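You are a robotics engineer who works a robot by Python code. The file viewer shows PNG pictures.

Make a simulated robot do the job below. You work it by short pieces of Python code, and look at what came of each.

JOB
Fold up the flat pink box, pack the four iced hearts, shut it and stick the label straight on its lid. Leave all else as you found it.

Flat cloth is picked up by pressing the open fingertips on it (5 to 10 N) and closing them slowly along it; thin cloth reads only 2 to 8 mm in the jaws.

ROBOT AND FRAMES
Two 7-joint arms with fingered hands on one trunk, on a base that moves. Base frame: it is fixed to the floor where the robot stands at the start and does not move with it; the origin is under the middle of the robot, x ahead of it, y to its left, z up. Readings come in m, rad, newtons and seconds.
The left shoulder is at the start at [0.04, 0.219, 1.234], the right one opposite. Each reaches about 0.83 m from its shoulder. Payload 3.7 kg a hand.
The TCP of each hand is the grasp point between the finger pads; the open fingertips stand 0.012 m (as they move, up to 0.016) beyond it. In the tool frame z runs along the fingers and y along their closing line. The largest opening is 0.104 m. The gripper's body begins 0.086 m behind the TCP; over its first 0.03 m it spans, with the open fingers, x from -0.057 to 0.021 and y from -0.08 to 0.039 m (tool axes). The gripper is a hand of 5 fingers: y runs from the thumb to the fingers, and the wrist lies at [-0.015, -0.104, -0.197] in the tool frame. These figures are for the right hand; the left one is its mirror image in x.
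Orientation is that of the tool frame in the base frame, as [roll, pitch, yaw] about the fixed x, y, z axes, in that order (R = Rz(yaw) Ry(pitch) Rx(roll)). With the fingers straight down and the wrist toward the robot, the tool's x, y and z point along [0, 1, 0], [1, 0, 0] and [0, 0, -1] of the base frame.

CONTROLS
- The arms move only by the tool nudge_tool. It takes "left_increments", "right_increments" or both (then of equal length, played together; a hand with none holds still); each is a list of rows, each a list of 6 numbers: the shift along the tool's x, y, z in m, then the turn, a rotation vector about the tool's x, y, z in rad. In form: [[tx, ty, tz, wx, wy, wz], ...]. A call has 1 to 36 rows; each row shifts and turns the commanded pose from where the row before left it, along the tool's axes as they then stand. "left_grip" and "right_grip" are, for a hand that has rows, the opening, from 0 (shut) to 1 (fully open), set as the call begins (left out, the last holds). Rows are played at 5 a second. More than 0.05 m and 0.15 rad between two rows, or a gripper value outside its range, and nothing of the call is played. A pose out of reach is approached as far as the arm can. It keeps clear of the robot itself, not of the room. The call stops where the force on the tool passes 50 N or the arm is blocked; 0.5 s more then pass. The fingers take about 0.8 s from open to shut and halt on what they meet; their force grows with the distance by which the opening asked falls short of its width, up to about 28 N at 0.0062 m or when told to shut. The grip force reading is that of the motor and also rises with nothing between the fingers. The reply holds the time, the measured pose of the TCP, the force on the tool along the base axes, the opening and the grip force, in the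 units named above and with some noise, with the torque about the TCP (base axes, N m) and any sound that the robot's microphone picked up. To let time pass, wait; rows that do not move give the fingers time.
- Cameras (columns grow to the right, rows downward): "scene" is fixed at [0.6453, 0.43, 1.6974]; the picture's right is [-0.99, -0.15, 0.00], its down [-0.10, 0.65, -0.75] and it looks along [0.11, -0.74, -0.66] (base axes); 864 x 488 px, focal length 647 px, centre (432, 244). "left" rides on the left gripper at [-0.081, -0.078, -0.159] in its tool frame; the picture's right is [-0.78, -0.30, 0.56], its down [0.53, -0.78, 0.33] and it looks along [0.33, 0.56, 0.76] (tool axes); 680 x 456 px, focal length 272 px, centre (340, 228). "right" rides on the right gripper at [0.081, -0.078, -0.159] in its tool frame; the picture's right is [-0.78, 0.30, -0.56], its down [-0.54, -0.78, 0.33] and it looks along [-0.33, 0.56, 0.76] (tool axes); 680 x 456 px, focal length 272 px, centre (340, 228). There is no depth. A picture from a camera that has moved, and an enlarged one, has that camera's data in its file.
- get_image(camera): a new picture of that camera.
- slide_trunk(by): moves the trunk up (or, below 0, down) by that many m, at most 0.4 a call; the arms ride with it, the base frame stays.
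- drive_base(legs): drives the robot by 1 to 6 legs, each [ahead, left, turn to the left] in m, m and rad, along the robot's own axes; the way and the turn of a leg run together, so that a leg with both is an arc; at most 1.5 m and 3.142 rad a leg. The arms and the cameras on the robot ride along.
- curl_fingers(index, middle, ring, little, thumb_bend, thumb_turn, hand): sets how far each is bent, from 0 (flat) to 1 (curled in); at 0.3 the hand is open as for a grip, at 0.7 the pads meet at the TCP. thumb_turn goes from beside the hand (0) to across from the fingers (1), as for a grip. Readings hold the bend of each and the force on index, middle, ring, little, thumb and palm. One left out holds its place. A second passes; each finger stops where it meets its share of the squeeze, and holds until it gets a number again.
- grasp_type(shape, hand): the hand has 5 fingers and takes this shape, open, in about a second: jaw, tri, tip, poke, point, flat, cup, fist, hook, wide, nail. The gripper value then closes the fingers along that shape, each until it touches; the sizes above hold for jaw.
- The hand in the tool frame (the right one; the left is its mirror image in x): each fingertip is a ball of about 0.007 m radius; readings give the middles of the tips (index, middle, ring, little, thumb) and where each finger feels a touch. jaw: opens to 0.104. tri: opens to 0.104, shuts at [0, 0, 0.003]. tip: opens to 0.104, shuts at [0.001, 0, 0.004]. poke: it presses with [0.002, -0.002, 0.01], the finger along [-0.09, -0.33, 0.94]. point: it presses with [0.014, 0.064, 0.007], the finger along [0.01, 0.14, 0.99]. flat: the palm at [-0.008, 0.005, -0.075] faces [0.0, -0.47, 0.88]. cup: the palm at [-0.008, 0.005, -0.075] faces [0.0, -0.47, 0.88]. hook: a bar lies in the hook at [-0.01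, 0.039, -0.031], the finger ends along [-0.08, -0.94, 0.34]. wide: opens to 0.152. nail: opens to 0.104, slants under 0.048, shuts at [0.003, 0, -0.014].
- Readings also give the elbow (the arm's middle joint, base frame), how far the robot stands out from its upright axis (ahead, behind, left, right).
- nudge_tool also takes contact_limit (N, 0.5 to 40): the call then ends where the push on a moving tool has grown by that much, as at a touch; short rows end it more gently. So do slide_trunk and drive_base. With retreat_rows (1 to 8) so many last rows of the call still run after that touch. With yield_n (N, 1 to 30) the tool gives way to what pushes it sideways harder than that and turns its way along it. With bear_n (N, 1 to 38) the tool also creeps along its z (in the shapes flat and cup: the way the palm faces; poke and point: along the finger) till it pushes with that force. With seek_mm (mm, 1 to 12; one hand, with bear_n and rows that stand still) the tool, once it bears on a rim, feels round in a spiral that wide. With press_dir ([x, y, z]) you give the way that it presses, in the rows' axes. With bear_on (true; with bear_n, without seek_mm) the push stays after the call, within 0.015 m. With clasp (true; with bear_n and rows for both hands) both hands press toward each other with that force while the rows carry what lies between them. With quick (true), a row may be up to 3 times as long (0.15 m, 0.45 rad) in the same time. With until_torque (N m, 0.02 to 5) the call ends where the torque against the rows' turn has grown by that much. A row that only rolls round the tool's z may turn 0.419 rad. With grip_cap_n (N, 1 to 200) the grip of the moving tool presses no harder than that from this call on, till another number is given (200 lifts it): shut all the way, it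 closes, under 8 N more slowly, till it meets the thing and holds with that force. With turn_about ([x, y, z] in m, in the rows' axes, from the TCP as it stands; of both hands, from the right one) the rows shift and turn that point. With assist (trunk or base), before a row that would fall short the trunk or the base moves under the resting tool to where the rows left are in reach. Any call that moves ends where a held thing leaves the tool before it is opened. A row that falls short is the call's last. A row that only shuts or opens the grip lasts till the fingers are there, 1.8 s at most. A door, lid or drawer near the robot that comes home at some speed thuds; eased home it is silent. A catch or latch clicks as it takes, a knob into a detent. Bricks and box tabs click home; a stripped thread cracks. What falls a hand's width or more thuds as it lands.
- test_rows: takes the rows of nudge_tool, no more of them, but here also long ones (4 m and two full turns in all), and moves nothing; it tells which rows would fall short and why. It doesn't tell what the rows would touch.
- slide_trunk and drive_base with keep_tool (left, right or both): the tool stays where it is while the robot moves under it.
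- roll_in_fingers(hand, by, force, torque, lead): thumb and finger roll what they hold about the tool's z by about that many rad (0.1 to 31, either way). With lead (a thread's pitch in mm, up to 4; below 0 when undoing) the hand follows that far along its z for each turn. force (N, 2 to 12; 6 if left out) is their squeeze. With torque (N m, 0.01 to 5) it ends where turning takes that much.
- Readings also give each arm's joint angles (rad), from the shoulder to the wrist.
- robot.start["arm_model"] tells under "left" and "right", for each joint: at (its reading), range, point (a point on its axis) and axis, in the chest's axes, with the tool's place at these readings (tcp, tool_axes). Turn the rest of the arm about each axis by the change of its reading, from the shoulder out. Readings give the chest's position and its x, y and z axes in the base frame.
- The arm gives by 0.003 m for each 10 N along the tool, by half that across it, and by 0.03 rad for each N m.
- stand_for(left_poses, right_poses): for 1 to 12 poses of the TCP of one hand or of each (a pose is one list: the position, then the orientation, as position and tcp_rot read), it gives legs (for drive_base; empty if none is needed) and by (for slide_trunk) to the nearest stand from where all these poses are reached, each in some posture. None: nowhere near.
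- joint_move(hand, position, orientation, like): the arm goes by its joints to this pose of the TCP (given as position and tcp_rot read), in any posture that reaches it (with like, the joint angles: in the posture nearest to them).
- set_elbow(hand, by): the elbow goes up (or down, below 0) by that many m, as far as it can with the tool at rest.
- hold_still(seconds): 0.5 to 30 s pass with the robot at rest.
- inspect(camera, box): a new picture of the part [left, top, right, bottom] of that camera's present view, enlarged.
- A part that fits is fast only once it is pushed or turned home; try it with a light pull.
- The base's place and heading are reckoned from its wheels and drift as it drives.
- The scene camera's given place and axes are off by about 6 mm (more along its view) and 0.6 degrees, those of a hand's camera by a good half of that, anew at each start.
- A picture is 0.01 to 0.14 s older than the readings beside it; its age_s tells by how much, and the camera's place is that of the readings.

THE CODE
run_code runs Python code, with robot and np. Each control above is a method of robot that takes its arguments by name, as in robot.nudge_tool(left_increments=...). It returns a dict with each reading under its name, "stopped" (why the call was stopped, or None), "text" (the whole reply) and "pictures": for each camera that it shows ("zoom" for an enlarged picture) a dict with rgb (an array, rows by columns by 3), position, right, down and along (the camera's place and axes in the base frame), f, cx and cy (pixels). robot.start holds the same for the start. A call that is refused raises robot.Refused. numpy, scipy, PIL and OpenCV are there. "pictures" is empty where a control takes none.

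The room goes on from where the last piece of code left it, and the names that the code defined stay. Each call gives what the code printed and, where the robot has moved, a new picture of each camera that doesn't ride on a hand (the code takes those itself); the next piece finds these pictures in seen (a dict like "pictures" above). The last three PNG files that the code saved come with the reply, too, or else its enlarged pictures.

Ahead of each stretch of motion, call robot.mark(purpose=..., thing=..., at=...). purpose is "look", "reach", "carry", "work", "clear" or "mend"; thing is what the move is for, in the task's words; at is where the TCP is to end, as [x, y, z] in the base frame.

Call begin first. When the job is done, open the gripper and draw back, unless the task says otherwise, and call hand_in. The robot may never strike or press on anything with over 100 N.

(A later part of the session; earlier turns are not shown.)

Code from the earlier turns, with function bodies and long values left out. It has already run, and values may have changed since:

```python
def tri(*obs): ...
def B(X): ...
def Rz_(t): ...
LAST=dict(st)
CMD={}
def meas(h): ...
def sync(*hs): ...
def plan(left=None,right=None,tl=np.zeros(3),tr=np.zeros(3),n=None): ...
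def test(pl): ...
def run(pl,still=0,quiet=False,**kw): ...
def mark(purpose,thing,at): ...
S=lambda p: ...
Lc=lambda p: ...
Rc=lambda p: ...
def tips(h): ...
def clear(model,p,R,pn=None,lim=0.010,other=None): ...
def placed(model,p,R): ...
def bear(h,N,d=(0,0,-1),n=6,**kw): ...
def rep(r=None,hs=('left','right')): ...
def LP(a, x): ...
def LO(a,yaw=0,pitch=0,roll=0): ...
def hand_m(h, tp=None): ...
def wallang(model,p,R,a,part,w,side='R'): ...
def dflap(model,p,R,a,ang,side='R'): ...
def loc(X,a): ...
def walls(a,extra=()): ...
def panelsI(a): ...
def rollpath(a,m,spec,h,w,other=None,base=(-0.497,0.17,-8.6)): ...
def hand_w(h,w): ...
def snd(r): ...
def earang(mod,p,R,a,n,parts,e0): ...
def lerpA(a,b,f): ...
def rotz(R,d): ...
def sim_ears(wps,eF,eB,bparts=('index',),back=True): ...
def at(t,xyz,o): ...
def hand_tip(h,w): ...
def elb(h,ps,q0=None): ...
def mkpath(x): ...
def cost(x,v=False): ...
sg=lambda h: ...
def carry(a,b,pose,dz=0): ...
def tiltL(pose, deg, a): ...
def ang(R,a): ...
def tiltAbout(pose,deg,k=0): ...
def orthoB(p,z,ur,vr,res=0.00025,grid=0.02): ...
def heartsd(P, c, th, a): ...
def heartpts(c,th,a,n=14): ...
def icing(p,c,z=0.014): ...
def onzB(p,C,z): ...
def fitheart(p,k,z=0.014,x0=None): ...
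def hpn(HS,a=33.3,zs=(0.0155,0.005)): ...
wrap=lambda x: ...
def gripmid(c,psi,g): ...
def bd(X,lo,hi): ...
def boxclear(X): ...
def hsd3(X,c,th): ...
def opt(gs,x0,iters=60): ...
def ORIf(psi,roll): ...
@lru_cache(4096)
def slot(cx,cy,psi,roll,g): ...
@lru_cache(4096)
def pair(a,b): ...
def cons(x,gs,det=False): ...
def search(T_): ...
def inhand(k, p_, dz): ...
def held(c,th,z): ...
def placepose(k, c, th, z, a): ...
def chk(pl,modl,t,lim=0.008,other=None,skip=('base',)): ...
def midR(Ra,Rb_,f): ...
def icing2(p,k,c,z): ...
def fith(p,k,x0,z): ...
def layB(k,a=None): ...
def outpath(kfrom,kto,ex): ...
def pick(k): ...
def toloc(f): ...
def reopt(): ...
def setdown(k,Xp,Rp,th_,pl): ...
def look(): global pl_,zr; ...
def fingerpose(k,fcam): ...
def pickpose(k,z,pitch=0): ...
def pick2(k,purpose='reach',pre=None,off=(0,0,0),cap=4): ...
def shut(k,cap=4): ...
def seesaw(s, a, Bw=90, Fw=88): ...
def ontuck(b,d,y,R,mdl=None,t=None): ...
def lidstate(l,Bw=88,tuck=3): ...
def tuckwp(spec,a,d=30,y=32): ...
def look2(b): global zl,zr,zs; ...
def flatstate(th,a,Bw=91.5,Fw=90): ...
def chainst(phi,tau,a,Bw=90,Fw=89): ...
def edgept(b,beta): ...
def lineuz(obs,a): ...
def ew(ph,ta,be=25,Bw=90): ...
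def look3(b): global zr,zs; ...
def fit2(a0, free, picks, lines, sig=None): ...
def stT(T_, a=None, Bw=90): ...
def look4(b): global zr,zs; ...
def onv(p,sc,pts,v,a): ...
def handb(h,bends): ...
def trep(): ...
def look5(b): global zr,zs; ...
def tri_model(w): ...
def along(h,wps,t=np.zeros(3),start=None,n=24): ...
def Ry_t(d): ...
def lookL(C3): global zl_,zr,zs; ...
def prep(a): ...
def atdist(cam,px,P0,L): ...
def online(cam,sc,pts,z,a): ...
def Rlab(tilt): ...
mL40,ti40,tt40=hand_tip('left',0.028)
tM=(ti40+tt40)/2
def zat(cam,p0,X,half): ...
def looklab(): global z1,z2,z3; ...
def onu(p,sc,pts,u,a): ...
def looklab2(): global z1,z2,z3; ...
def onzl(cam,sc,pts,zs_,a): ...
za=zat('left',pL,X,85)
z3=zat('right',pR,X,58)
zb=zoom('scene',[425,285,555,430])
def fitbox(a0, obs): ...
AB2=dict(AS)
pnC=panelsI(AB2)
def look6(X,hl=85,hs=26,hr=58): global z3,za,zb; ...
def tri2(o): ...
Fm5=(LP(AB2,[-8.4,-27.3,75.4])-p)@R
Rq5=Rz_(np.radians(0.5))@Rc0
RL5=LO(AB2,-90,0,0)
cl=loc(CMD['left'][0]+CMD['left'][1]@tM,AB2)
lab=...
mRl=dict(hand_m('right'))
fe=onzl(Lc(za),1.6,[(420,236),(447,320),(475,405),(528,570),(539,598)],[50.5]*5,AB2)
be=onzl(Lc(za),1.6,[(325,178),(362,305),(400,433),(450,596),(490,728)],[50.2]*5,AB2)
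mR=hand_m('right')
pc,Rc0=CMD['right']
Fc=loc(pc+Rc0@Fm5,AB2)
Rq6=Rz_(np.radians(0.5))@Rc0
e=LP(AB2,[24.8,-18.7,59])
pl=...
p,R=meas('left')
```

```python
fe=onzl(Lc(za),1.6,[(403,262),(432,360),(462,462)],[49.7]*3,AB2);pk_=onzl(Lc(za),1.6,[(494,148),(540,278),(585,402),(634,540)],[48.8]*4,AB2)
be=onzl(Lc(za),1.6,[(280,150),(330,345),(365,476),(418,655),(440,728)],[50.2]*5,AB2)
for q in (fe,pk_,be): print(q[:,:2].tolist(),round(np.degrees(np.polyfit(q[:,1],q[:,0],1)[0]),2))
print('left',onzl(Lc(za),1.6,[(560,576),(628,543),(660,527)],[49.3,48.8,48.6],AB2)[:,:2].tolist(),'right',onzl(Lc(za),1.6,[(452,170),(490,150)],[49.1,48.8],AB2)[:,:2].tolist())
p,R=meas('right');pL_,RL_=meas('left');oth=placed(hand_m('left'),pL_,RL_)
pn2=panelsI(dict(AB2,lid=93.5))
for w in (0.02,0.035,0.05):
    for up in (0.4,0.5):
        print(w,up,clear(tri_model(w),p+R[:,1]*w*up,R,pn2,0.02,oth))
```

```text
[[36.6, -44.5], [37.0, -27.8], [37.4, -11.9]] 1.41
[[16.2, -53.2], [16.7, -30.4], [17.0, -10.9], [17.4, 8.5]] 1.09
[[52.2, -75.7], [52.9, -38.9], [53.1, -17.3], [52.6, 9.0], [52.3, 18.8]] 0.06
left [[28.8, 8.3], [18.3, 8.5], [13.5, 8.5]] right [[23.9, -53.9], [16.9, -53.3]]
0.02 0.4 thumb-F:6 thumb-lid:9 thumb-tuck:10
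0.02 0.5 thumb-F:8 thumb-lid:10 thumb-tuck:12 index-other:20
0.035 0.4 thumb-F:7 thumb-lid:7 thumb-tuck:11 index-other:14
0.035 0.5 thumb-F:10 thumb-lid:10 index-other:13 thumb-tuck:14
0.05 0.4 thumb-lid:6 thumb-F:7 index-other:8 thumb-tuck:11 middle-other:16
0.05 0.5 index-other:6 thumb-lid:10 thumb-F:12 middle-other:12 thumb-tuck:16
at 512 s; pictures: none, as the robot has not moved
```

```python
LAST.pop('right_touch',None)
pc,Rc0=CMD['right']
mark('clear','label',LP(AB2,[-75,-18,90]))
ps=[(pc,Rc0),(pc+Rc0[:,1]*0.009,Rc0),(pc+Rc0[:,1]*0.0128,Rc0)]
r=run({'right':ps},still=2,right_grip=0.32)
print(loc(tips('right')[4],AB2),loc(tips('right')[0],AB2));prep(AB2)
look6(LP(AB2,[5,-20,56]),75,30,60)
```

```text
extra {'left_mean force': [-1.11, 1.32, 10.62], 'left_still pressing with': 10, 'left_touch': [None, None, None, None, [-0.0041, -0.0247, 0.0132]], 'right_mean force': [0.68, -0.03, 0.6], 'right_touch': [None, None, None, None, [0.0029, -0.0474, -0.0164]]}
right tcp [-0.0343  0.0415  0.0884] err [0.5 2.2 3.1] 0.004 F [0.5 0.6 2.6] M [ 0.02  0.06 -0.01] w 0.0393 ff [0.1, 0.1, 0.0, 0.1, 3.4, 0.1]
    q [0.024, 0.3, -0.85, 1.684, -1.85, -0.855, 1.744] elbow [-0.479 -0.135  0.11 ] index [-21.3  52.1 107.6] [0.0076, 0.0241, 0.0037]
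[-28.1 -19.7  61.6] [ -7.   -3.9 107.6]
[[0.0076, 0.0241, 0.0037], [-0.0097, 0.0247, 0.0046]] [0.0012, -0.0284, 0.0012] touch [None, None, None, None, [-51.1, -19.2, 49.5]] 0.1 [0.66 0.17 0.6 ]
at 513 s; pictures: scene, za.png, zb.png, z3.png
```

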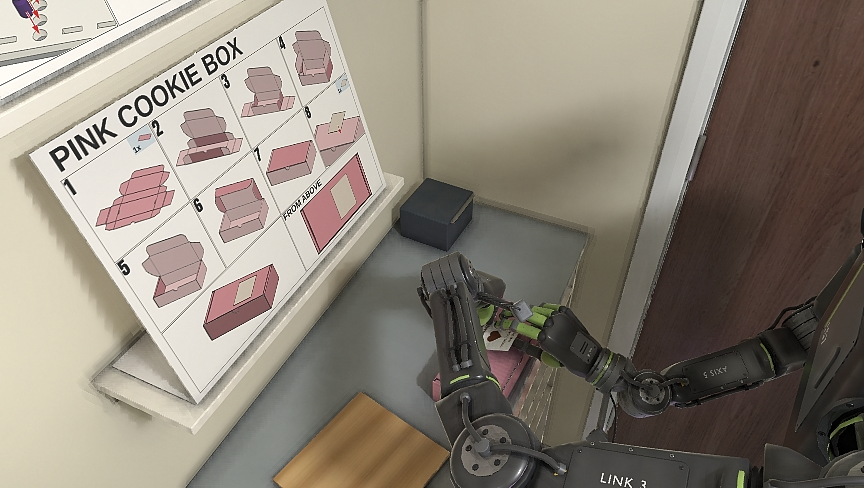

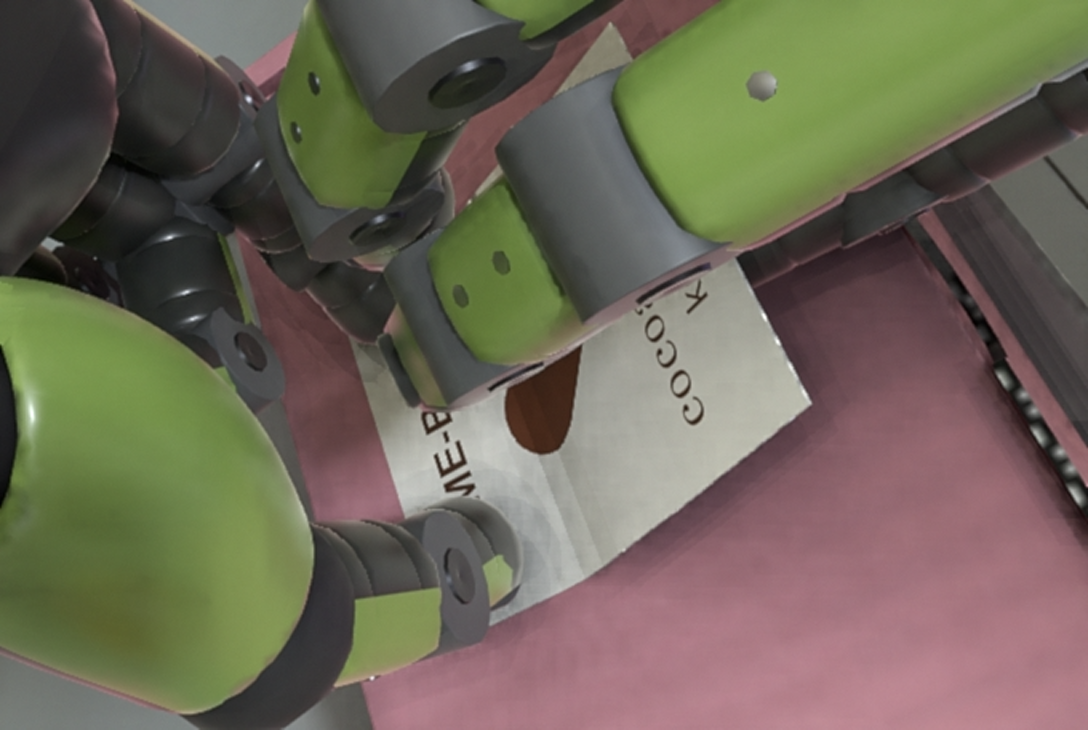

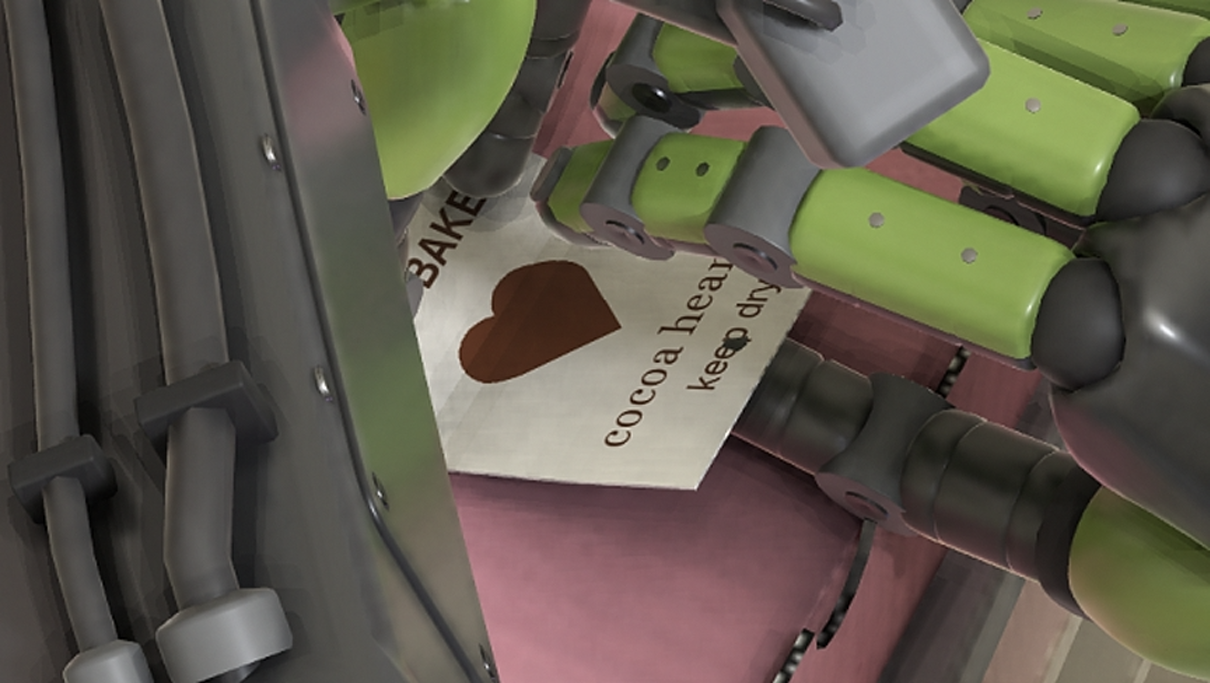

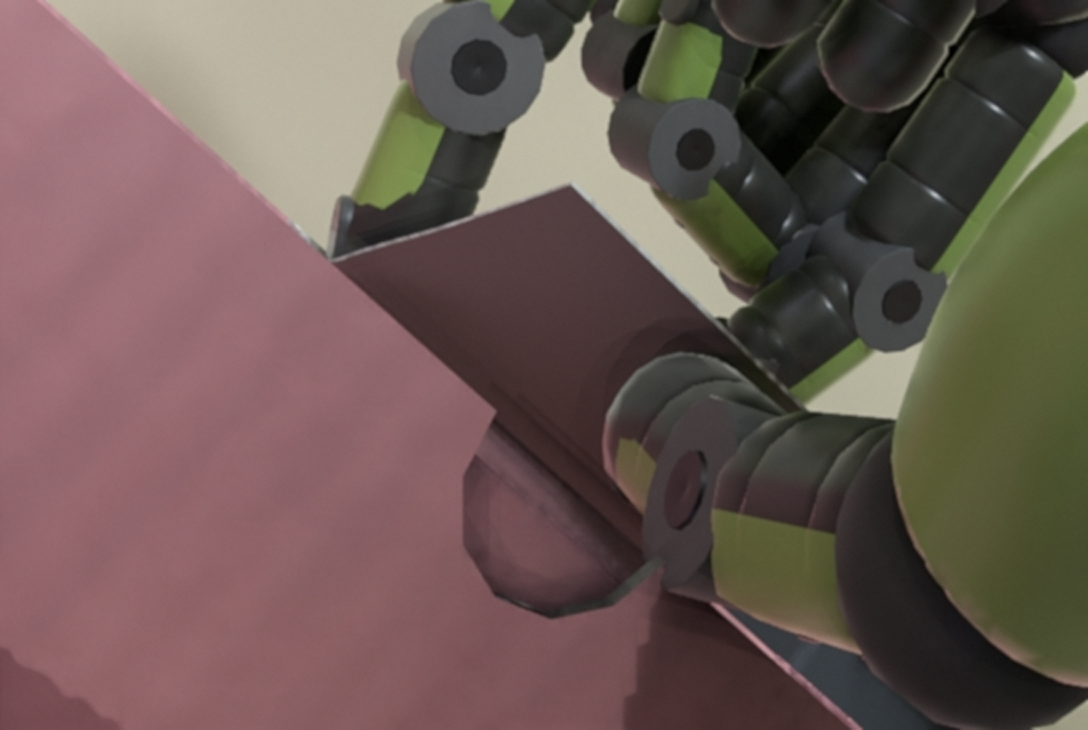

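```python
LAST.pop('right_touch',None)
p,R=meas('right');sync('right');c=loc(p,AB2)
pl=plan(right=[(LP(AB2,c+[-1,0,3]),R,0.002),(LP(AB2,c+[-16,0,3.5]),R,0.003)])
r=run(pl,still=2,contact_limit=3.5)
print(loc(tips('right')[4],AB2));prep(AB2);rep(None,('left',))
look6(LP(AB2,[0,-20,56]),75,30,60)
```

```text
extra {'left_still pressing with': 10, 'left_touch': [[-0.0024, 0.0222, 0.0125], None, None, None, [-0.0035, -0.0255, 0.0118]], 'right_touch': [None, None, None, None, [-0.0019, -0.0168, 0.0043]], 'stopped in row 5 (right hand)': "the force on the tool changed by as much as was asked; the commanded pose now lies on the row's line, as far along as the tool got"}
STOPPED: stopped in row 5 (right hand): the force on the tool changed by as much as was asked; the commanded pose now lies on the row's line, as far along as the tool got
right tcp [-0.0369  0.0406  0.0887] err [0. 0. 0.] 0.000 F [ 0.7  1.2 -1. ] M [-0.01 -0.06  0.01] w 0.0331 ff [0.1, 0.0, 0.0, 0.0, 0.2, 0.0]
    q [0.014, 0.305, -0.85, 1.7, -1.848, -0.855, 1.735] elbow [-0.482 -0.134  0.111] index [-23.8  51.3 107.8] [0.0076, 0.0241, 0.0037]
[-27.5 -21.4  65.5]
[[0.0076, 0.0241, 0.0037], [-0.0097, 0.0247, 0.0046]] [0.0, -0.0242, 0.0031] touch [None, None, None, None, [-23.9, -22.0, 72.3]] 0.1 [0.66 0.17 0.6 ]
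left tcp [0.0106 0.0312 0.0612] err [-0.1 -0.3  0. ] 0.002 F [-0.8 -0.4  8.8] M [-0.04  0.03  0.04] w 0.0281 ff [6.7, 0.0, 0.1, 0.0, 2.4, 0.0]
    q [1.117, 0.183, -1.304, 1.117, 1.51, -1.002, -0.735] elbow [-0.138  0.377  0.282] index [ 9.7 10.3 57.2] [0.0003, 0.0209, 0.0041]
at 514 s; pictures: scene, za.png, zb.png, z3.png
```

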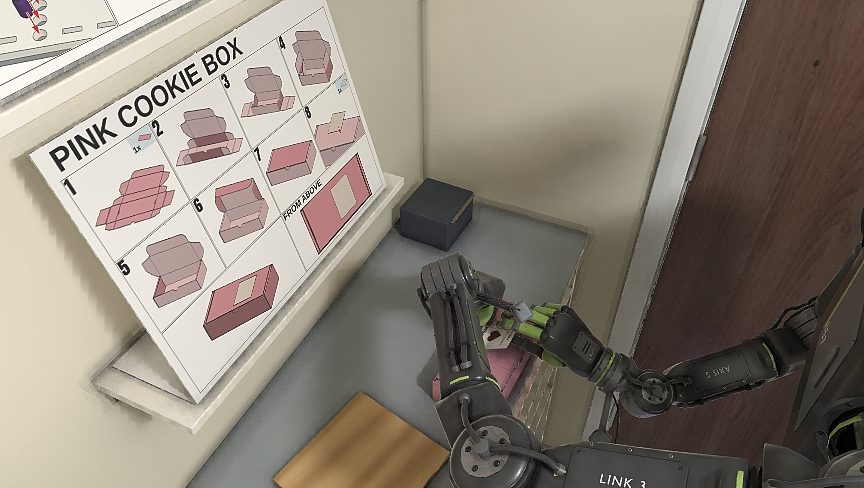

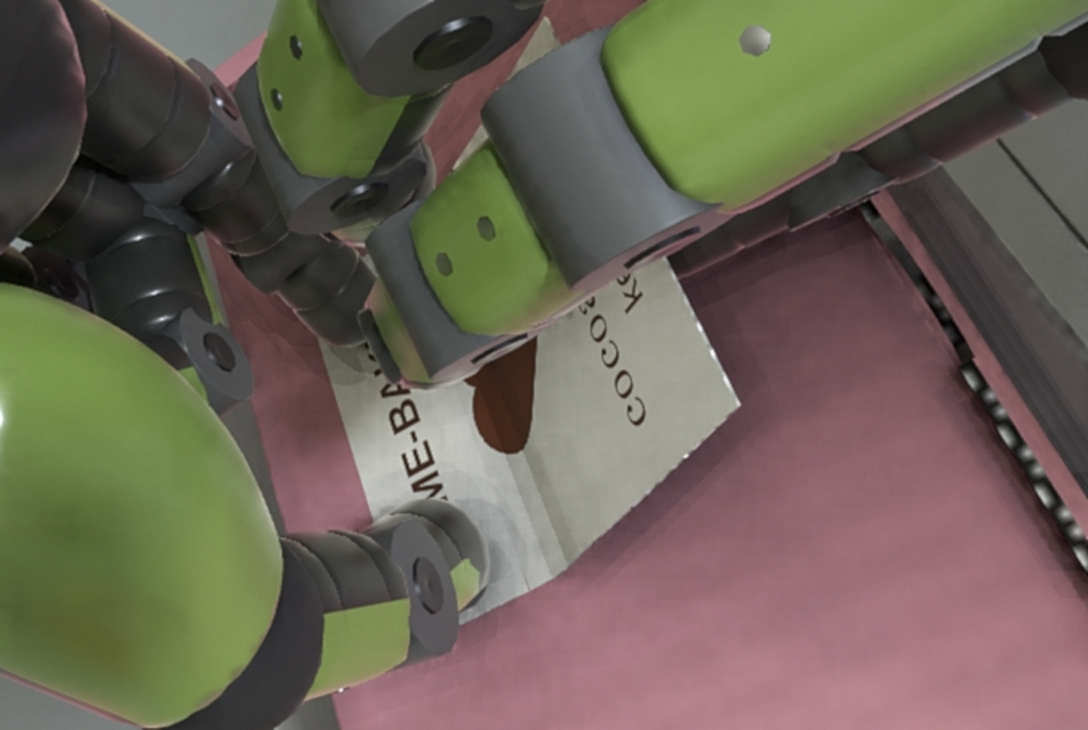

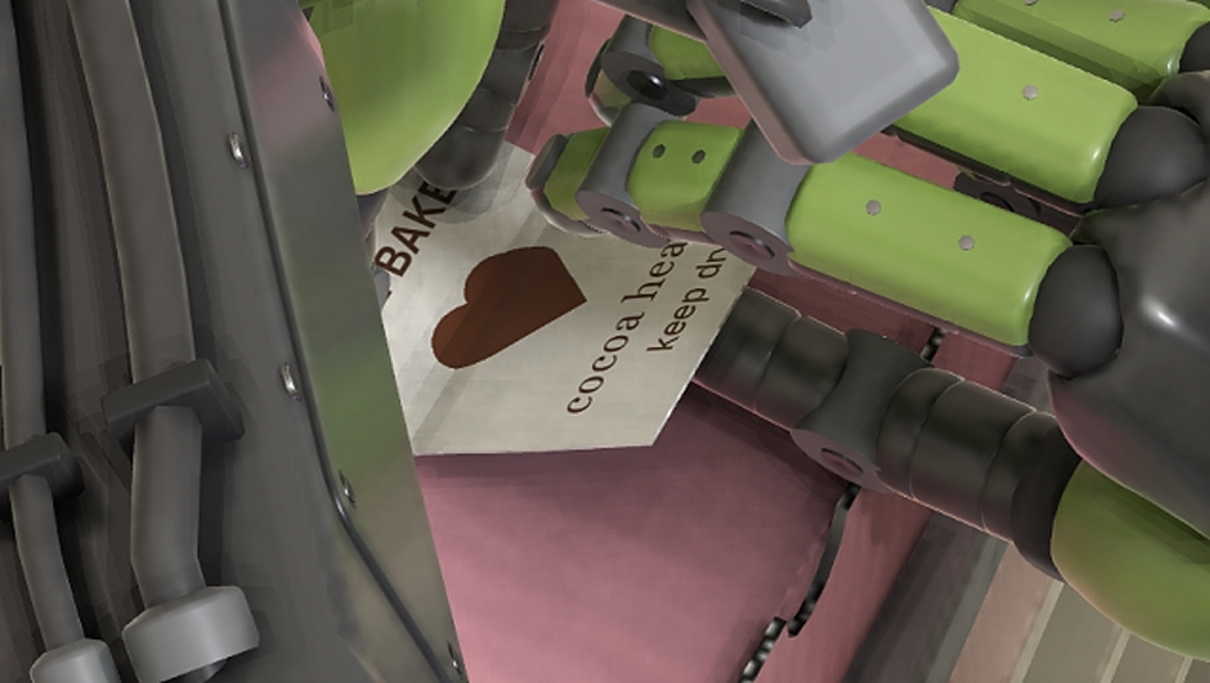

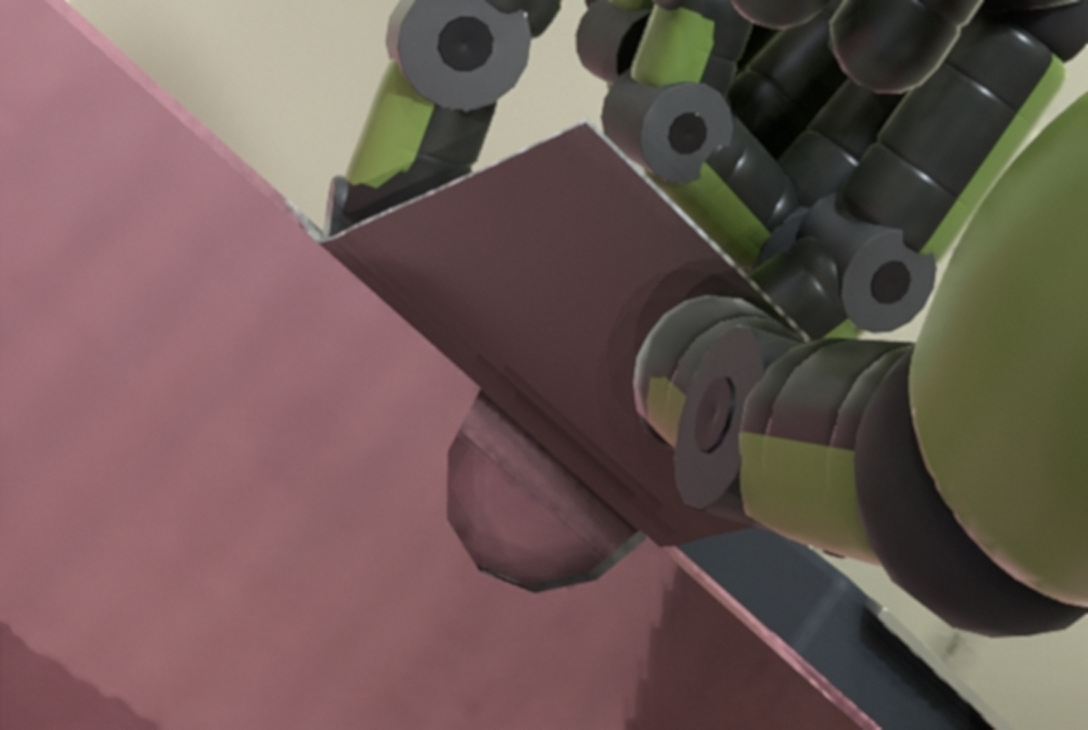

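```python
LAST.pop('right_touch',None)
pc,Rc0=CMD['right'];c=loc(pc,AB2)
r=run(plan(right=[(LP(AB2,c+[-17,-1,-1]),Rc0,0.002)]),still=2,contact_limit=4.5)
print(loc(tips('right')[4],AB2),loc(meas('right')[0],AB2)-c);prep(AB2);rep(None,('left',))
look6(LP(AB2,[0,-20,56]),75,30,60)
```

```text
extra {'left_mean force': [0.13, 0.12, 9.37], 'left_still pressing with': 10, 'left_touch': [[-0.0046, 0.0232, 0.0126], None, None, None, [-0.0039, -0.0253, 0.0124]], 'right_mean force': [-0.05, 0.19, -0.18]}
right tcp [-0.0536  0.0419  0.0876] err [ 0.3  1.3 -0.1] 0.000 F [ 0.   0.  -1.1] M [-0.    0.01  0.  ] w 0.0336 ff [0.0, 0.1, 0.1, 0.0, 0.0, 0.0]
    q [-0.024, 0.325, -0.862, 1.735, -1.862, -0.876, 1.73] elbow [-0.496 -0.139  0.11 ] index [-40.5  52.6 106.7] [0.0076, 0.0241, 0.0037]
[-44.3 -21.2  64.4] [-16.8   0.3  -1.1]
[[0.0076, 0.0241, 0.0037], [-0.0097, 0.0247, 0.0046]] [0.0, -0.0242, 0.0031] touch [] 0.0 [-0.1   0.17 -0.18]
left tcp [0.0122 0.0322 0.0629] err [1.5 0.7 1.7] 0.001 F [ 1.  -0.5 10.1] M [0.09 0.01 0.04] w 0.0292 ff [2.5, 0.0, 0.1, 0.0, 6.8, 0.1]
    q [1.117, 0.182, -1.302, 1.114, 1.511, -1.0, -0.74] elbow [-0.138  0.378  0.285] index [ 9.9 11.2 59.3] [-0.0011, 0.0211, 0.0037]
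at 517 s; pictures: scene, za.png, zb.png, z3.png
```

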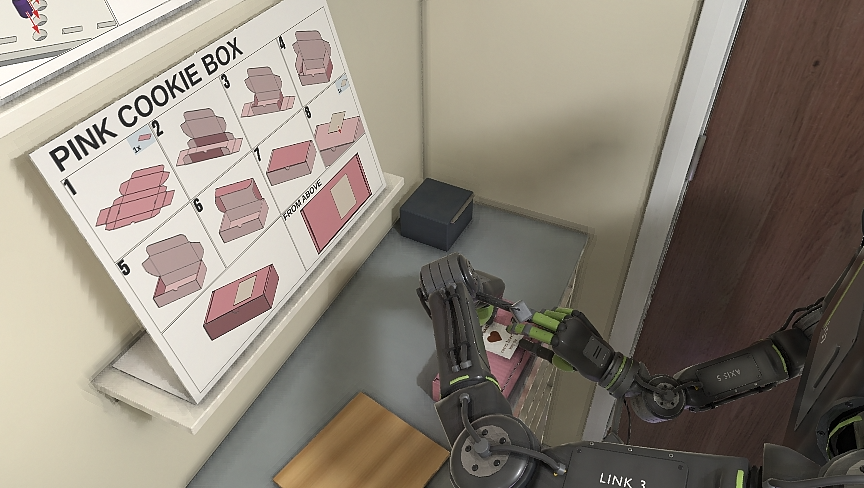

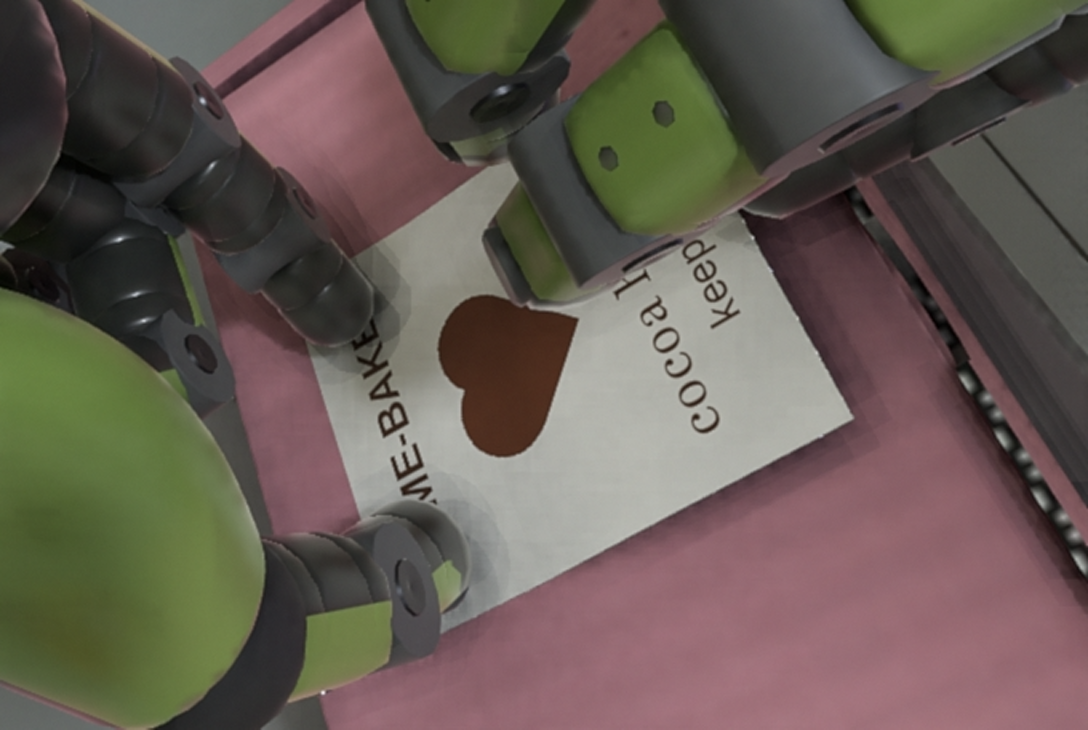

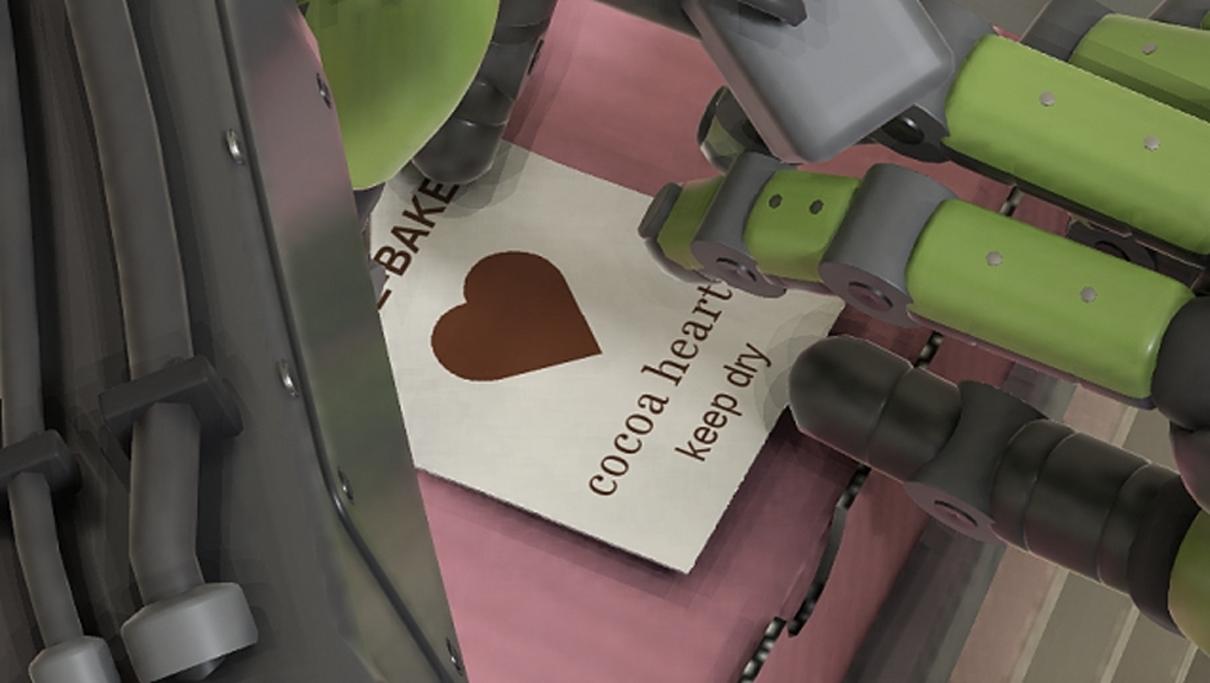

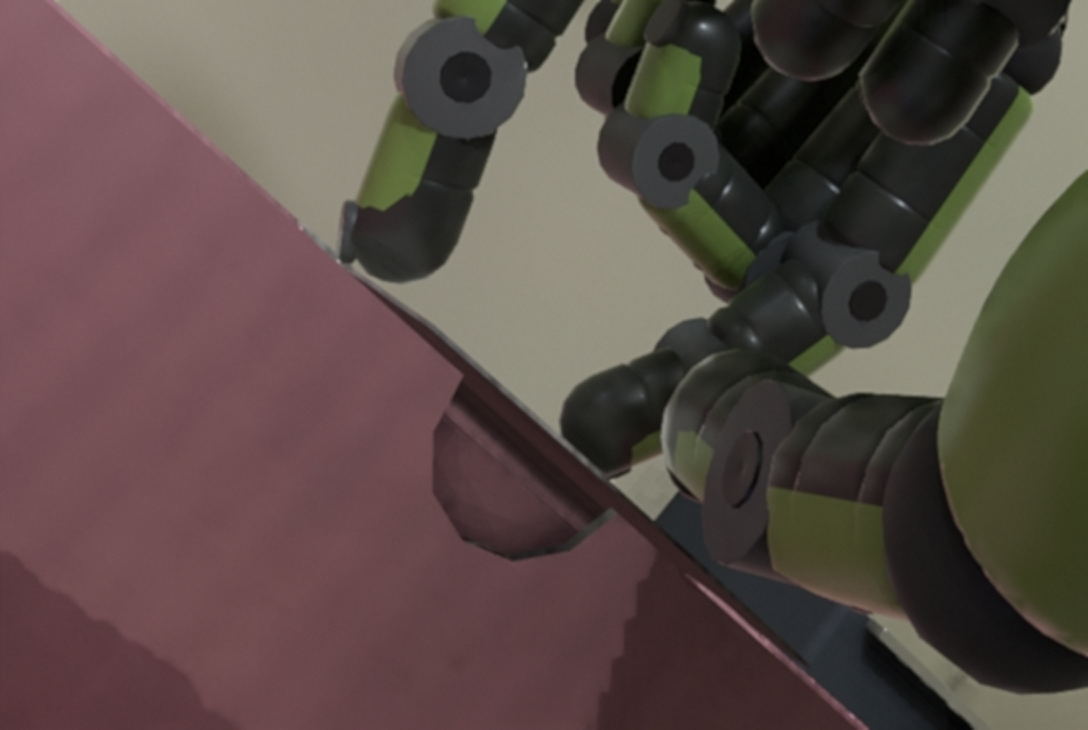

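```python
fe=onzl(Lc(za),1.6,[(308,345),(333,430),(358,515)],[49.7]*3,AB2)
be=onzl(Lc(za),1.6,[(193,245),(236,410),(272,533),(318,692),(328,728)],[50.2]*5,AB2)
for q in (fe,be): print(q[:,:2].tolist(),round(np.degrees(np.polyfit(q[:,1],q[:,0],1)[0]),2))
X,res=tri((Lc(za),853/1.6,420/1.6),(S(zb),688/1.4,574/1.4),(Rc(z3),425/1.6,323/1.6));print('FL',loc(B(X),AB2),res)
print('left',onzl(Lc(za),1.6,[(440,633),(640,530),(853,420)],[49.3,50,51.5],AB2)[:,:2].tolist(),'right',onzl(Lc(za),1.6,[(355,257),(480,172)],[49.1,49.5],AB2)[:,:2].tolist())
print('front',online(Lc(za),1.6,[(858,195),(965,375),(1080,570)],0.0505,AB2).tolist(),'right wall',online(Lc(za),1.6,[(203,70),(298,0)],0.0505,AB2).tolist())
print('scene left',onzl(S(zb),1.4,[(415,468),(550,521),(688,574)],[49.5,50.5,51.5],AB2)[:,:2].tolist(),'front wall',online(S(zb),1.4,[(745,675),(775,622),(857,475),(932,345)],0.0505,AB2).tolist())
```

```text
[[38.6, -44.1], [39.0, -28.2], [39.4, -13.4]] 1.49
[[55.0, -75.5], [55.6, -40.8], [55.2, -17.9], [54.9, 8.0], [54.9, 13.4]] -0.18
FL [-34.8   9.7  51.5] [0.0013 0.0014 0.0007]
left [[32.7, 8.5], [-1.5, 8.9], [-33.4, 9.6]] right [[25.1, -54.0], [-1.3, -54.0]]
front [[-48.5, -16.7], [-47.6, 10.8], [-46.8, 35.7]] right wall [[41.7, -109.4], [17.4, -108.7]]
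scene left [[6.1, 10.3], [-15.0, 10.6], [-36.1, 10.7]] front wall [[-49.8, 22.3], [-49.8, 11.9], [-49.9, -17.8], [-50.3, -45.2]]
at 517 s; pictures: none, as the robot has not moved
```

```python
sync('left');cl=loc(CMD['left'][0]+CMD['left'][1]@tM,AB2);print(cl,loc(tips('left')[0],AB2),loc(tips('left')[4],AB2))
pc,Rc0=CMD['right'];c=loc(pc,AB2)
RR1=LO(AB2,-3,58,-8);eR=LP(AB2,[-110,-60,125])
def zc(u): return 50.2-0.045*(51.5-u)+9.3
def Ltouch():
    p,R=meas('left');print('   touches',[None if t is None else loc(p+R@np.array(t),AB2).tolist() for t in LAST.get('left_touch',[])],LAST['left_finger forces'])
pl=plan(left=[(LP(AB2,[cl[0]-2,-19.5,66]),RL5,0.005),(LP(AB2,[3,-19.5,66]),RL5,0.008),(LP(AB2,[0,-19.5,zc(0)+0.5]),RL5,0.004)],right=[(LP(AB2,c+[-25,-5,6]),Rc0,0.015),(eR,RR1,0.015)],tl=tM)
mRo=hand_m('right');mLo=hand_m('left')
print([clear(mLo,p1,R1,None,0.015,placed(mRo,p2,R2))+'|'+clear(mRo,p2,R2,pnC,0.006) for (p1,R1),(p2,R2) in zip(pl['left'],pl['right'])])
pe=LP(AB2,[-26,-19.5,zc(-26)])-RL5@tM;print('near dab vs R:',clear(mLo,pe,RL5,None,0.04,placed(tri_model(0.104),eR,RR1)),'| R open',clear(tri_model(0.104),eR,RR1,pnC,0.03))
test(pl)
```

```text
[ 27.3 -21.3  59.5] [ 26.6 -42.9  59.3] [27.8 -0.5 60.1]
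['|', '|', '|', '|', '|', '|', '|', '|']
near dab vs R: palm-other:27 index-other:36 | R open 
rows 7 TEST: every row is in reach
left fingertips at the last pose, as now bent (base frame): [[0.626, -0.29, 0.874], [0.644, -0.271, 0.925], [0.66, -0.273, 0.933], [0.671, -0.276, 0.94], [0.642, -0.25, 0.875]]
right fingertips at the last pose, as now bent (base frame): [[0.537, -0.267, 0.963], [0.531, -0.283, 0.966], [0.463, -0.27, 0.974], [0.453, -0.278, 0.978], [0.508, -0.269, 0.925]]
at 517 s; pictures: scene
```

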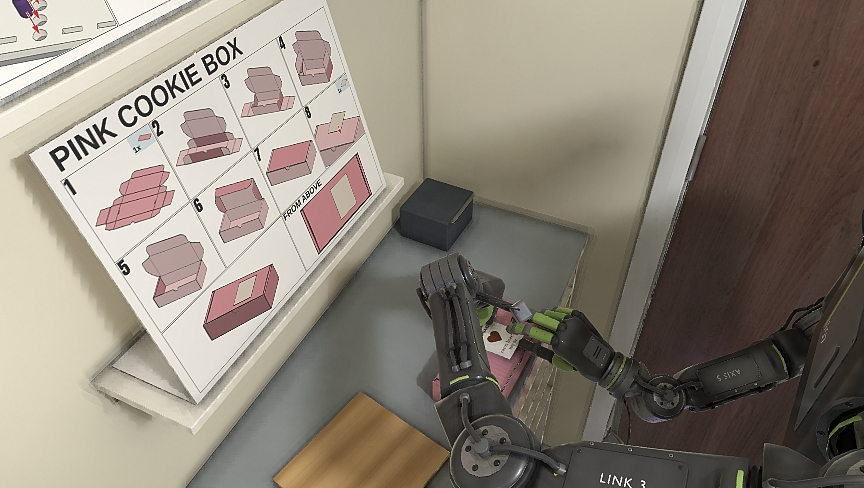

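```python
qs,E,Wr=elb('right',pl['right']);print(np.round(E[-1],3),np.round(Wr[-1],3),np.round(qs[-1],2));assert E[:,1].min()>-0.25
mark('work','label',LP(AB2,[0,-19.5,zc(0)])-RL5@tM)
LAST.pop('left_touch',None)
r=run(pl)
r=bear('left',8,n=4);Ltouch()
look6(LP(AB2,[0,-20,52]),75,30,40)
```

```text
[-0.578 -0.169  0.132] [-0.35   0.015  0.143] [-0.3   0.46 -0.72  2.2  -1.46 -0.79  1.37]
extra {'left_touch': [[-0.0033, 0.0229, 0.0125], None, None, None, [-0.0017, -0.0262, 0.0119]]}
left tcp [-0.0171  0.037   0.0603] err [-2.1  1.4 -0.8] 0.006 F [1.  1.3 6. ] M [ 0.17 -0.   -0.02] w 0.03 ff [0.6, 0.1, 0.0, 0.0, 5.8, 0.0]
    q [1.094, 0.236, -1.323, 1.26, 1.454, -0.995, -0.634] elbow [-0.14   0.395  0.276] index [-18.9  16.   57.4] [-0.0004, 0.0211, 0.0028]
right tcp [-0.1287  0.0018  0.1239] err [-1.2 -0.7 -1.1] 0.003 F [ 0.   0.2 -0.7] M [ 0.02 -0.    0.01] w 0.0337 ff [0.0, 0.1, 0.0, 0.0, 0.0, 0.1]
    q [-0.298, 0.466, -0.728, 2.206, -1.466, -0.798, 1.372] elbow [-0.576 -0.17   0.136] index [-111.7   10.1  141.1] [0.0076, 0.0241, 0.0037]
{'left_mean force': [0.08, 0.44, 7.51], 'left_still pressing with': 8, 'left_touch': [[-0.0028, 0.022, 0.0114], None, None, None, [-0.0034, -0.0245, 0.0115]], 'right_mean force': [-0.12, -0.11, 0.11]}
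left tcp [-0.0173  0.0364  0.0602] err [0. 0. 0.] 0.000 F [0.4 1.6 9. ] M [ 0.01  0.06 -0.01] w 0.0283 ff [4.7, 0.0, 0.1, 0.0, 3.8, 0.0]
    q [1.093, 0.232, -1.321, 1.255, 1.461, -0.995, -0.639] elbow [-0.14   0.392  0.277] index [-18.2  17.   56. ] [0.0004, 0.0194, 0.0043]
[0.6, 0.93, 0.95, 0.96, 0.59, 1.0] [0.0004, 0.0194, 0.0043] [[-0.0182  0.017   0.056 ]
 [-0.0078  0.0393  0.1074]
 [ 0.0083  0.042   0.1153]]
   touches [[-5.1, -41.4, 48.9], None, None, None, [-5.4, 5.1, 48.6]] [4.7, 0.0, 0.1, 0.0, 3.8, 0.0]
at 520 s; pictures: scene, za.png, zb.png, z3.png
```

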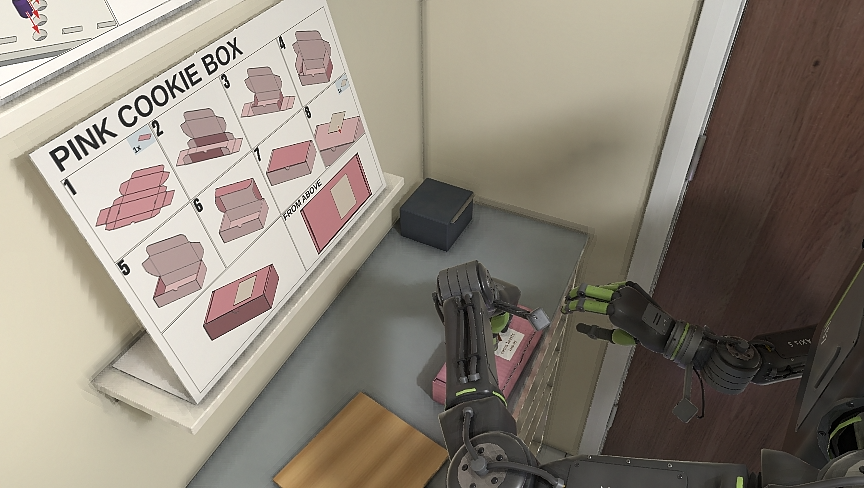

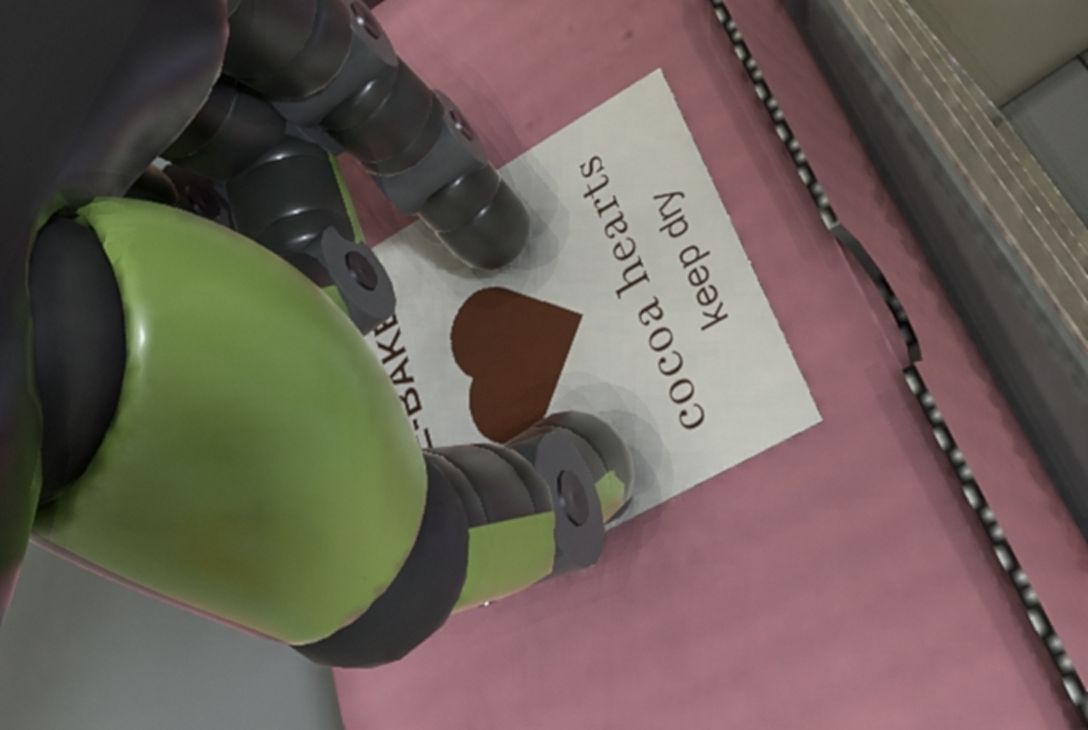

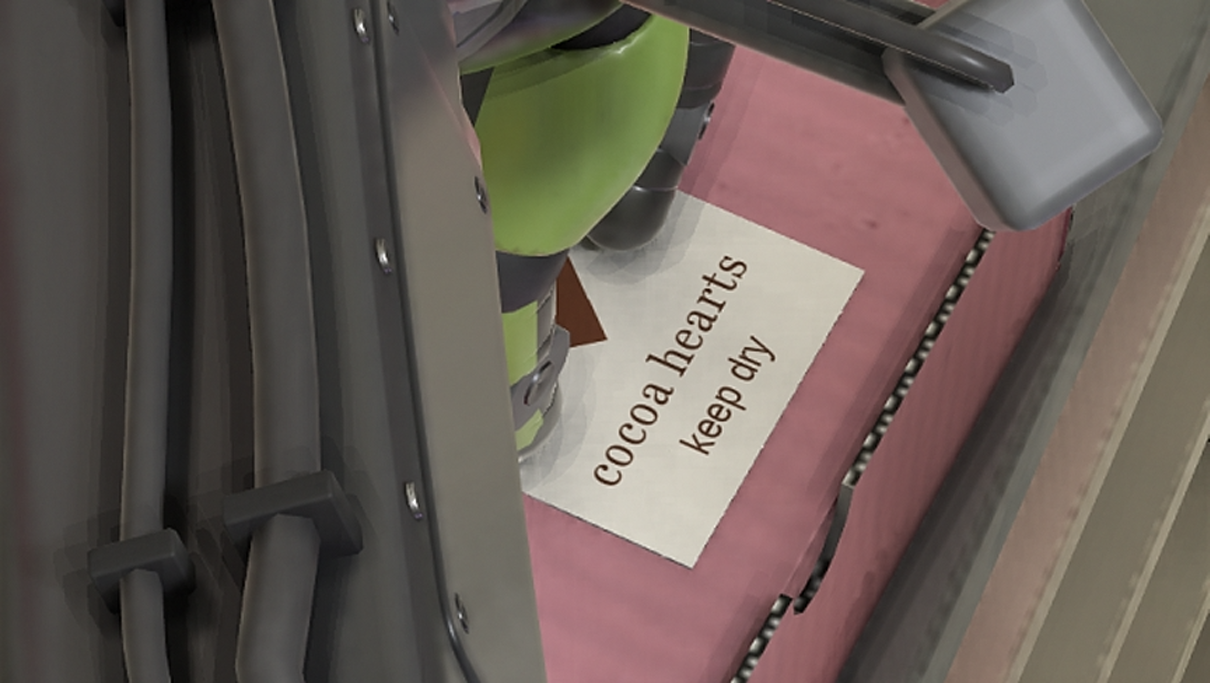

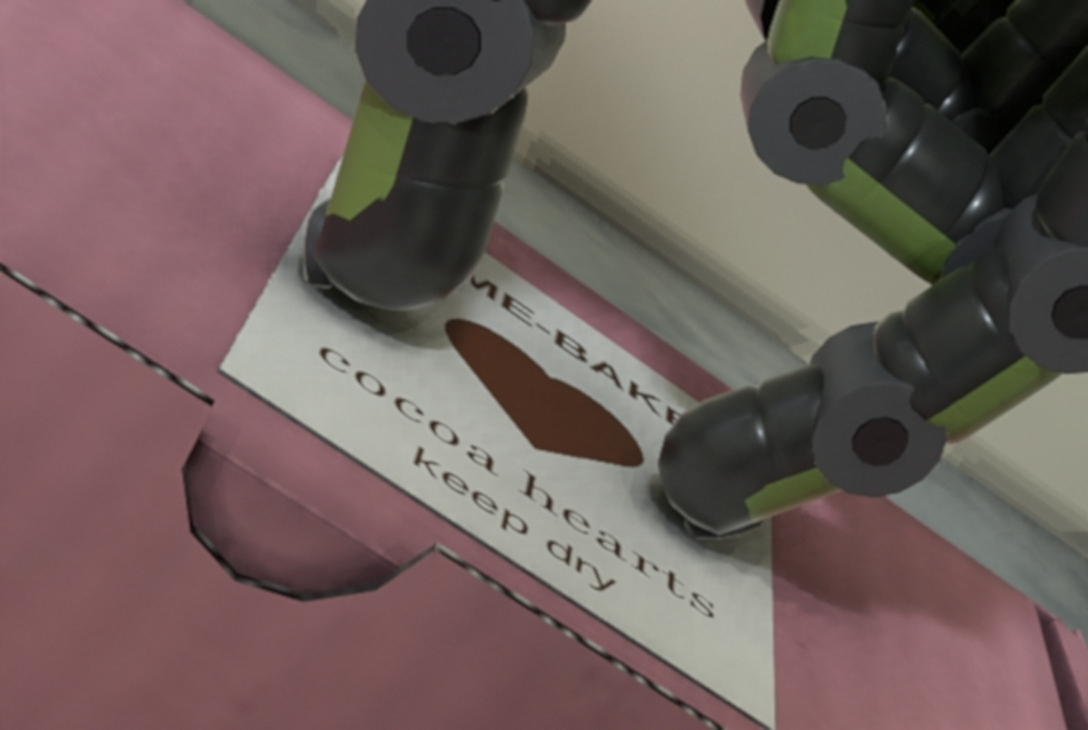

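```python
sync('left');cl=loc(CMD['left'][0]+CMD['left'][1]@tM,AB2)
e=LP(AB2,[-21,-21,zc(-25)+1.0])
mark('work','label',e-RL5@tM)
LAST.pop('left_touch',None)
pl=plan(left=[(LP(AB2,[cl[0]-2,-20.5,65]),RL5,0.006),(LP(AB2,[-19,-21,65]),RL5,0.009),(e,RL5,0.004)],right=[(LP(AB2,[-112,-70,135]),RR1,0.015)],tl=tM)
r=run(pl,right_grip=1.0)
r=bear('left',8,n=4);Ltouch()
look6(LP(AB2,[0,-20,52]),75,30,40)
```

```text
extra {'left_touch': [[-0.0024, 0.0229, 0.0124], None, None, None, [-0.0033, -0.0263, 0.0116]]}
left tcp [-0.0352  0.035   0.0591] err [ 0.9 -0.4 -1.4] 0.005 F [0.7 0.2 6.8] M [-0.11  0.03  0.01] w 0.0288 ff [5.5, 0.0, 0.0, 0.0, 0.6, 0.1]
    q [1.077, 0.258, -1.335, 1.347, 1.408, -0.981, -0.55] elbow [-0.144  0.4    0.269] index [-36.2  14.6  54.8] [0.0002, 0.0204, 0.0043]
right tcp [-0.1311 -0.0075  0.1354] err [-1.  -0.2  0.4] 0.002 F [-0.4  0.3 -0.3] M [0.01 0.   0.01] w 0.103 ff [0.0, 0.0, 0.1, 0.0, 0.1, 0.0]
    q [-0.311, 0.494, -0.703, 2.251, -1.428, -0.796, 1.349] elbow [-0.58  -0.18   0.137] index [-96.1   2.8 179.4] [0.0079, 0.0564, 0.0044]
{'left_mean force': [0.92, -0.12, 8.11], 'left_still pressing with': 8, 'left_touch': [[-0.0024, 0.0236, 0.0117], None, None, None, [-0.0032, -0.0259, 0.0119]], 'right_mean force': [0.0, 0.17, 0.43]}
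left tcp [-0.0352  0.0349  0.059 ] err [0. 0. 0.] 0.000 F [ 1.1 -0.4  8.7] M [-0.08  0.03 -0.01] w 0.0285 ff [6.3, 0.0, 0.0, 0.0, 2.2, 0.0]
    q [1.077, 0.258, -1.335, 1.346, 1.408, -0.981, -0.552] elbow [-0.144  0.4    0.269] index [-36.2  14.5  54.7] [0.0002, 0.0204, 0.0043]
[0.59, 0.93, 0.95, 0.96, 0.59, 1.0] [0.0002, 0.0204, 0.0043] [[-0.0362  0.0145  0.0547]
 [-0.0258  0.0378  0.1062]
 [-0.0097  0.0406  0.1141]]
   touches [[-22.2, -45.7, 47.4], None, None, None, [-23.3, 3.8, 47.0]] [6.3, 0.0, 0.0, 0.0, 2.2, 0.0]
at 523 s; pictures: scene, za.png, zb.png, z3.png
```

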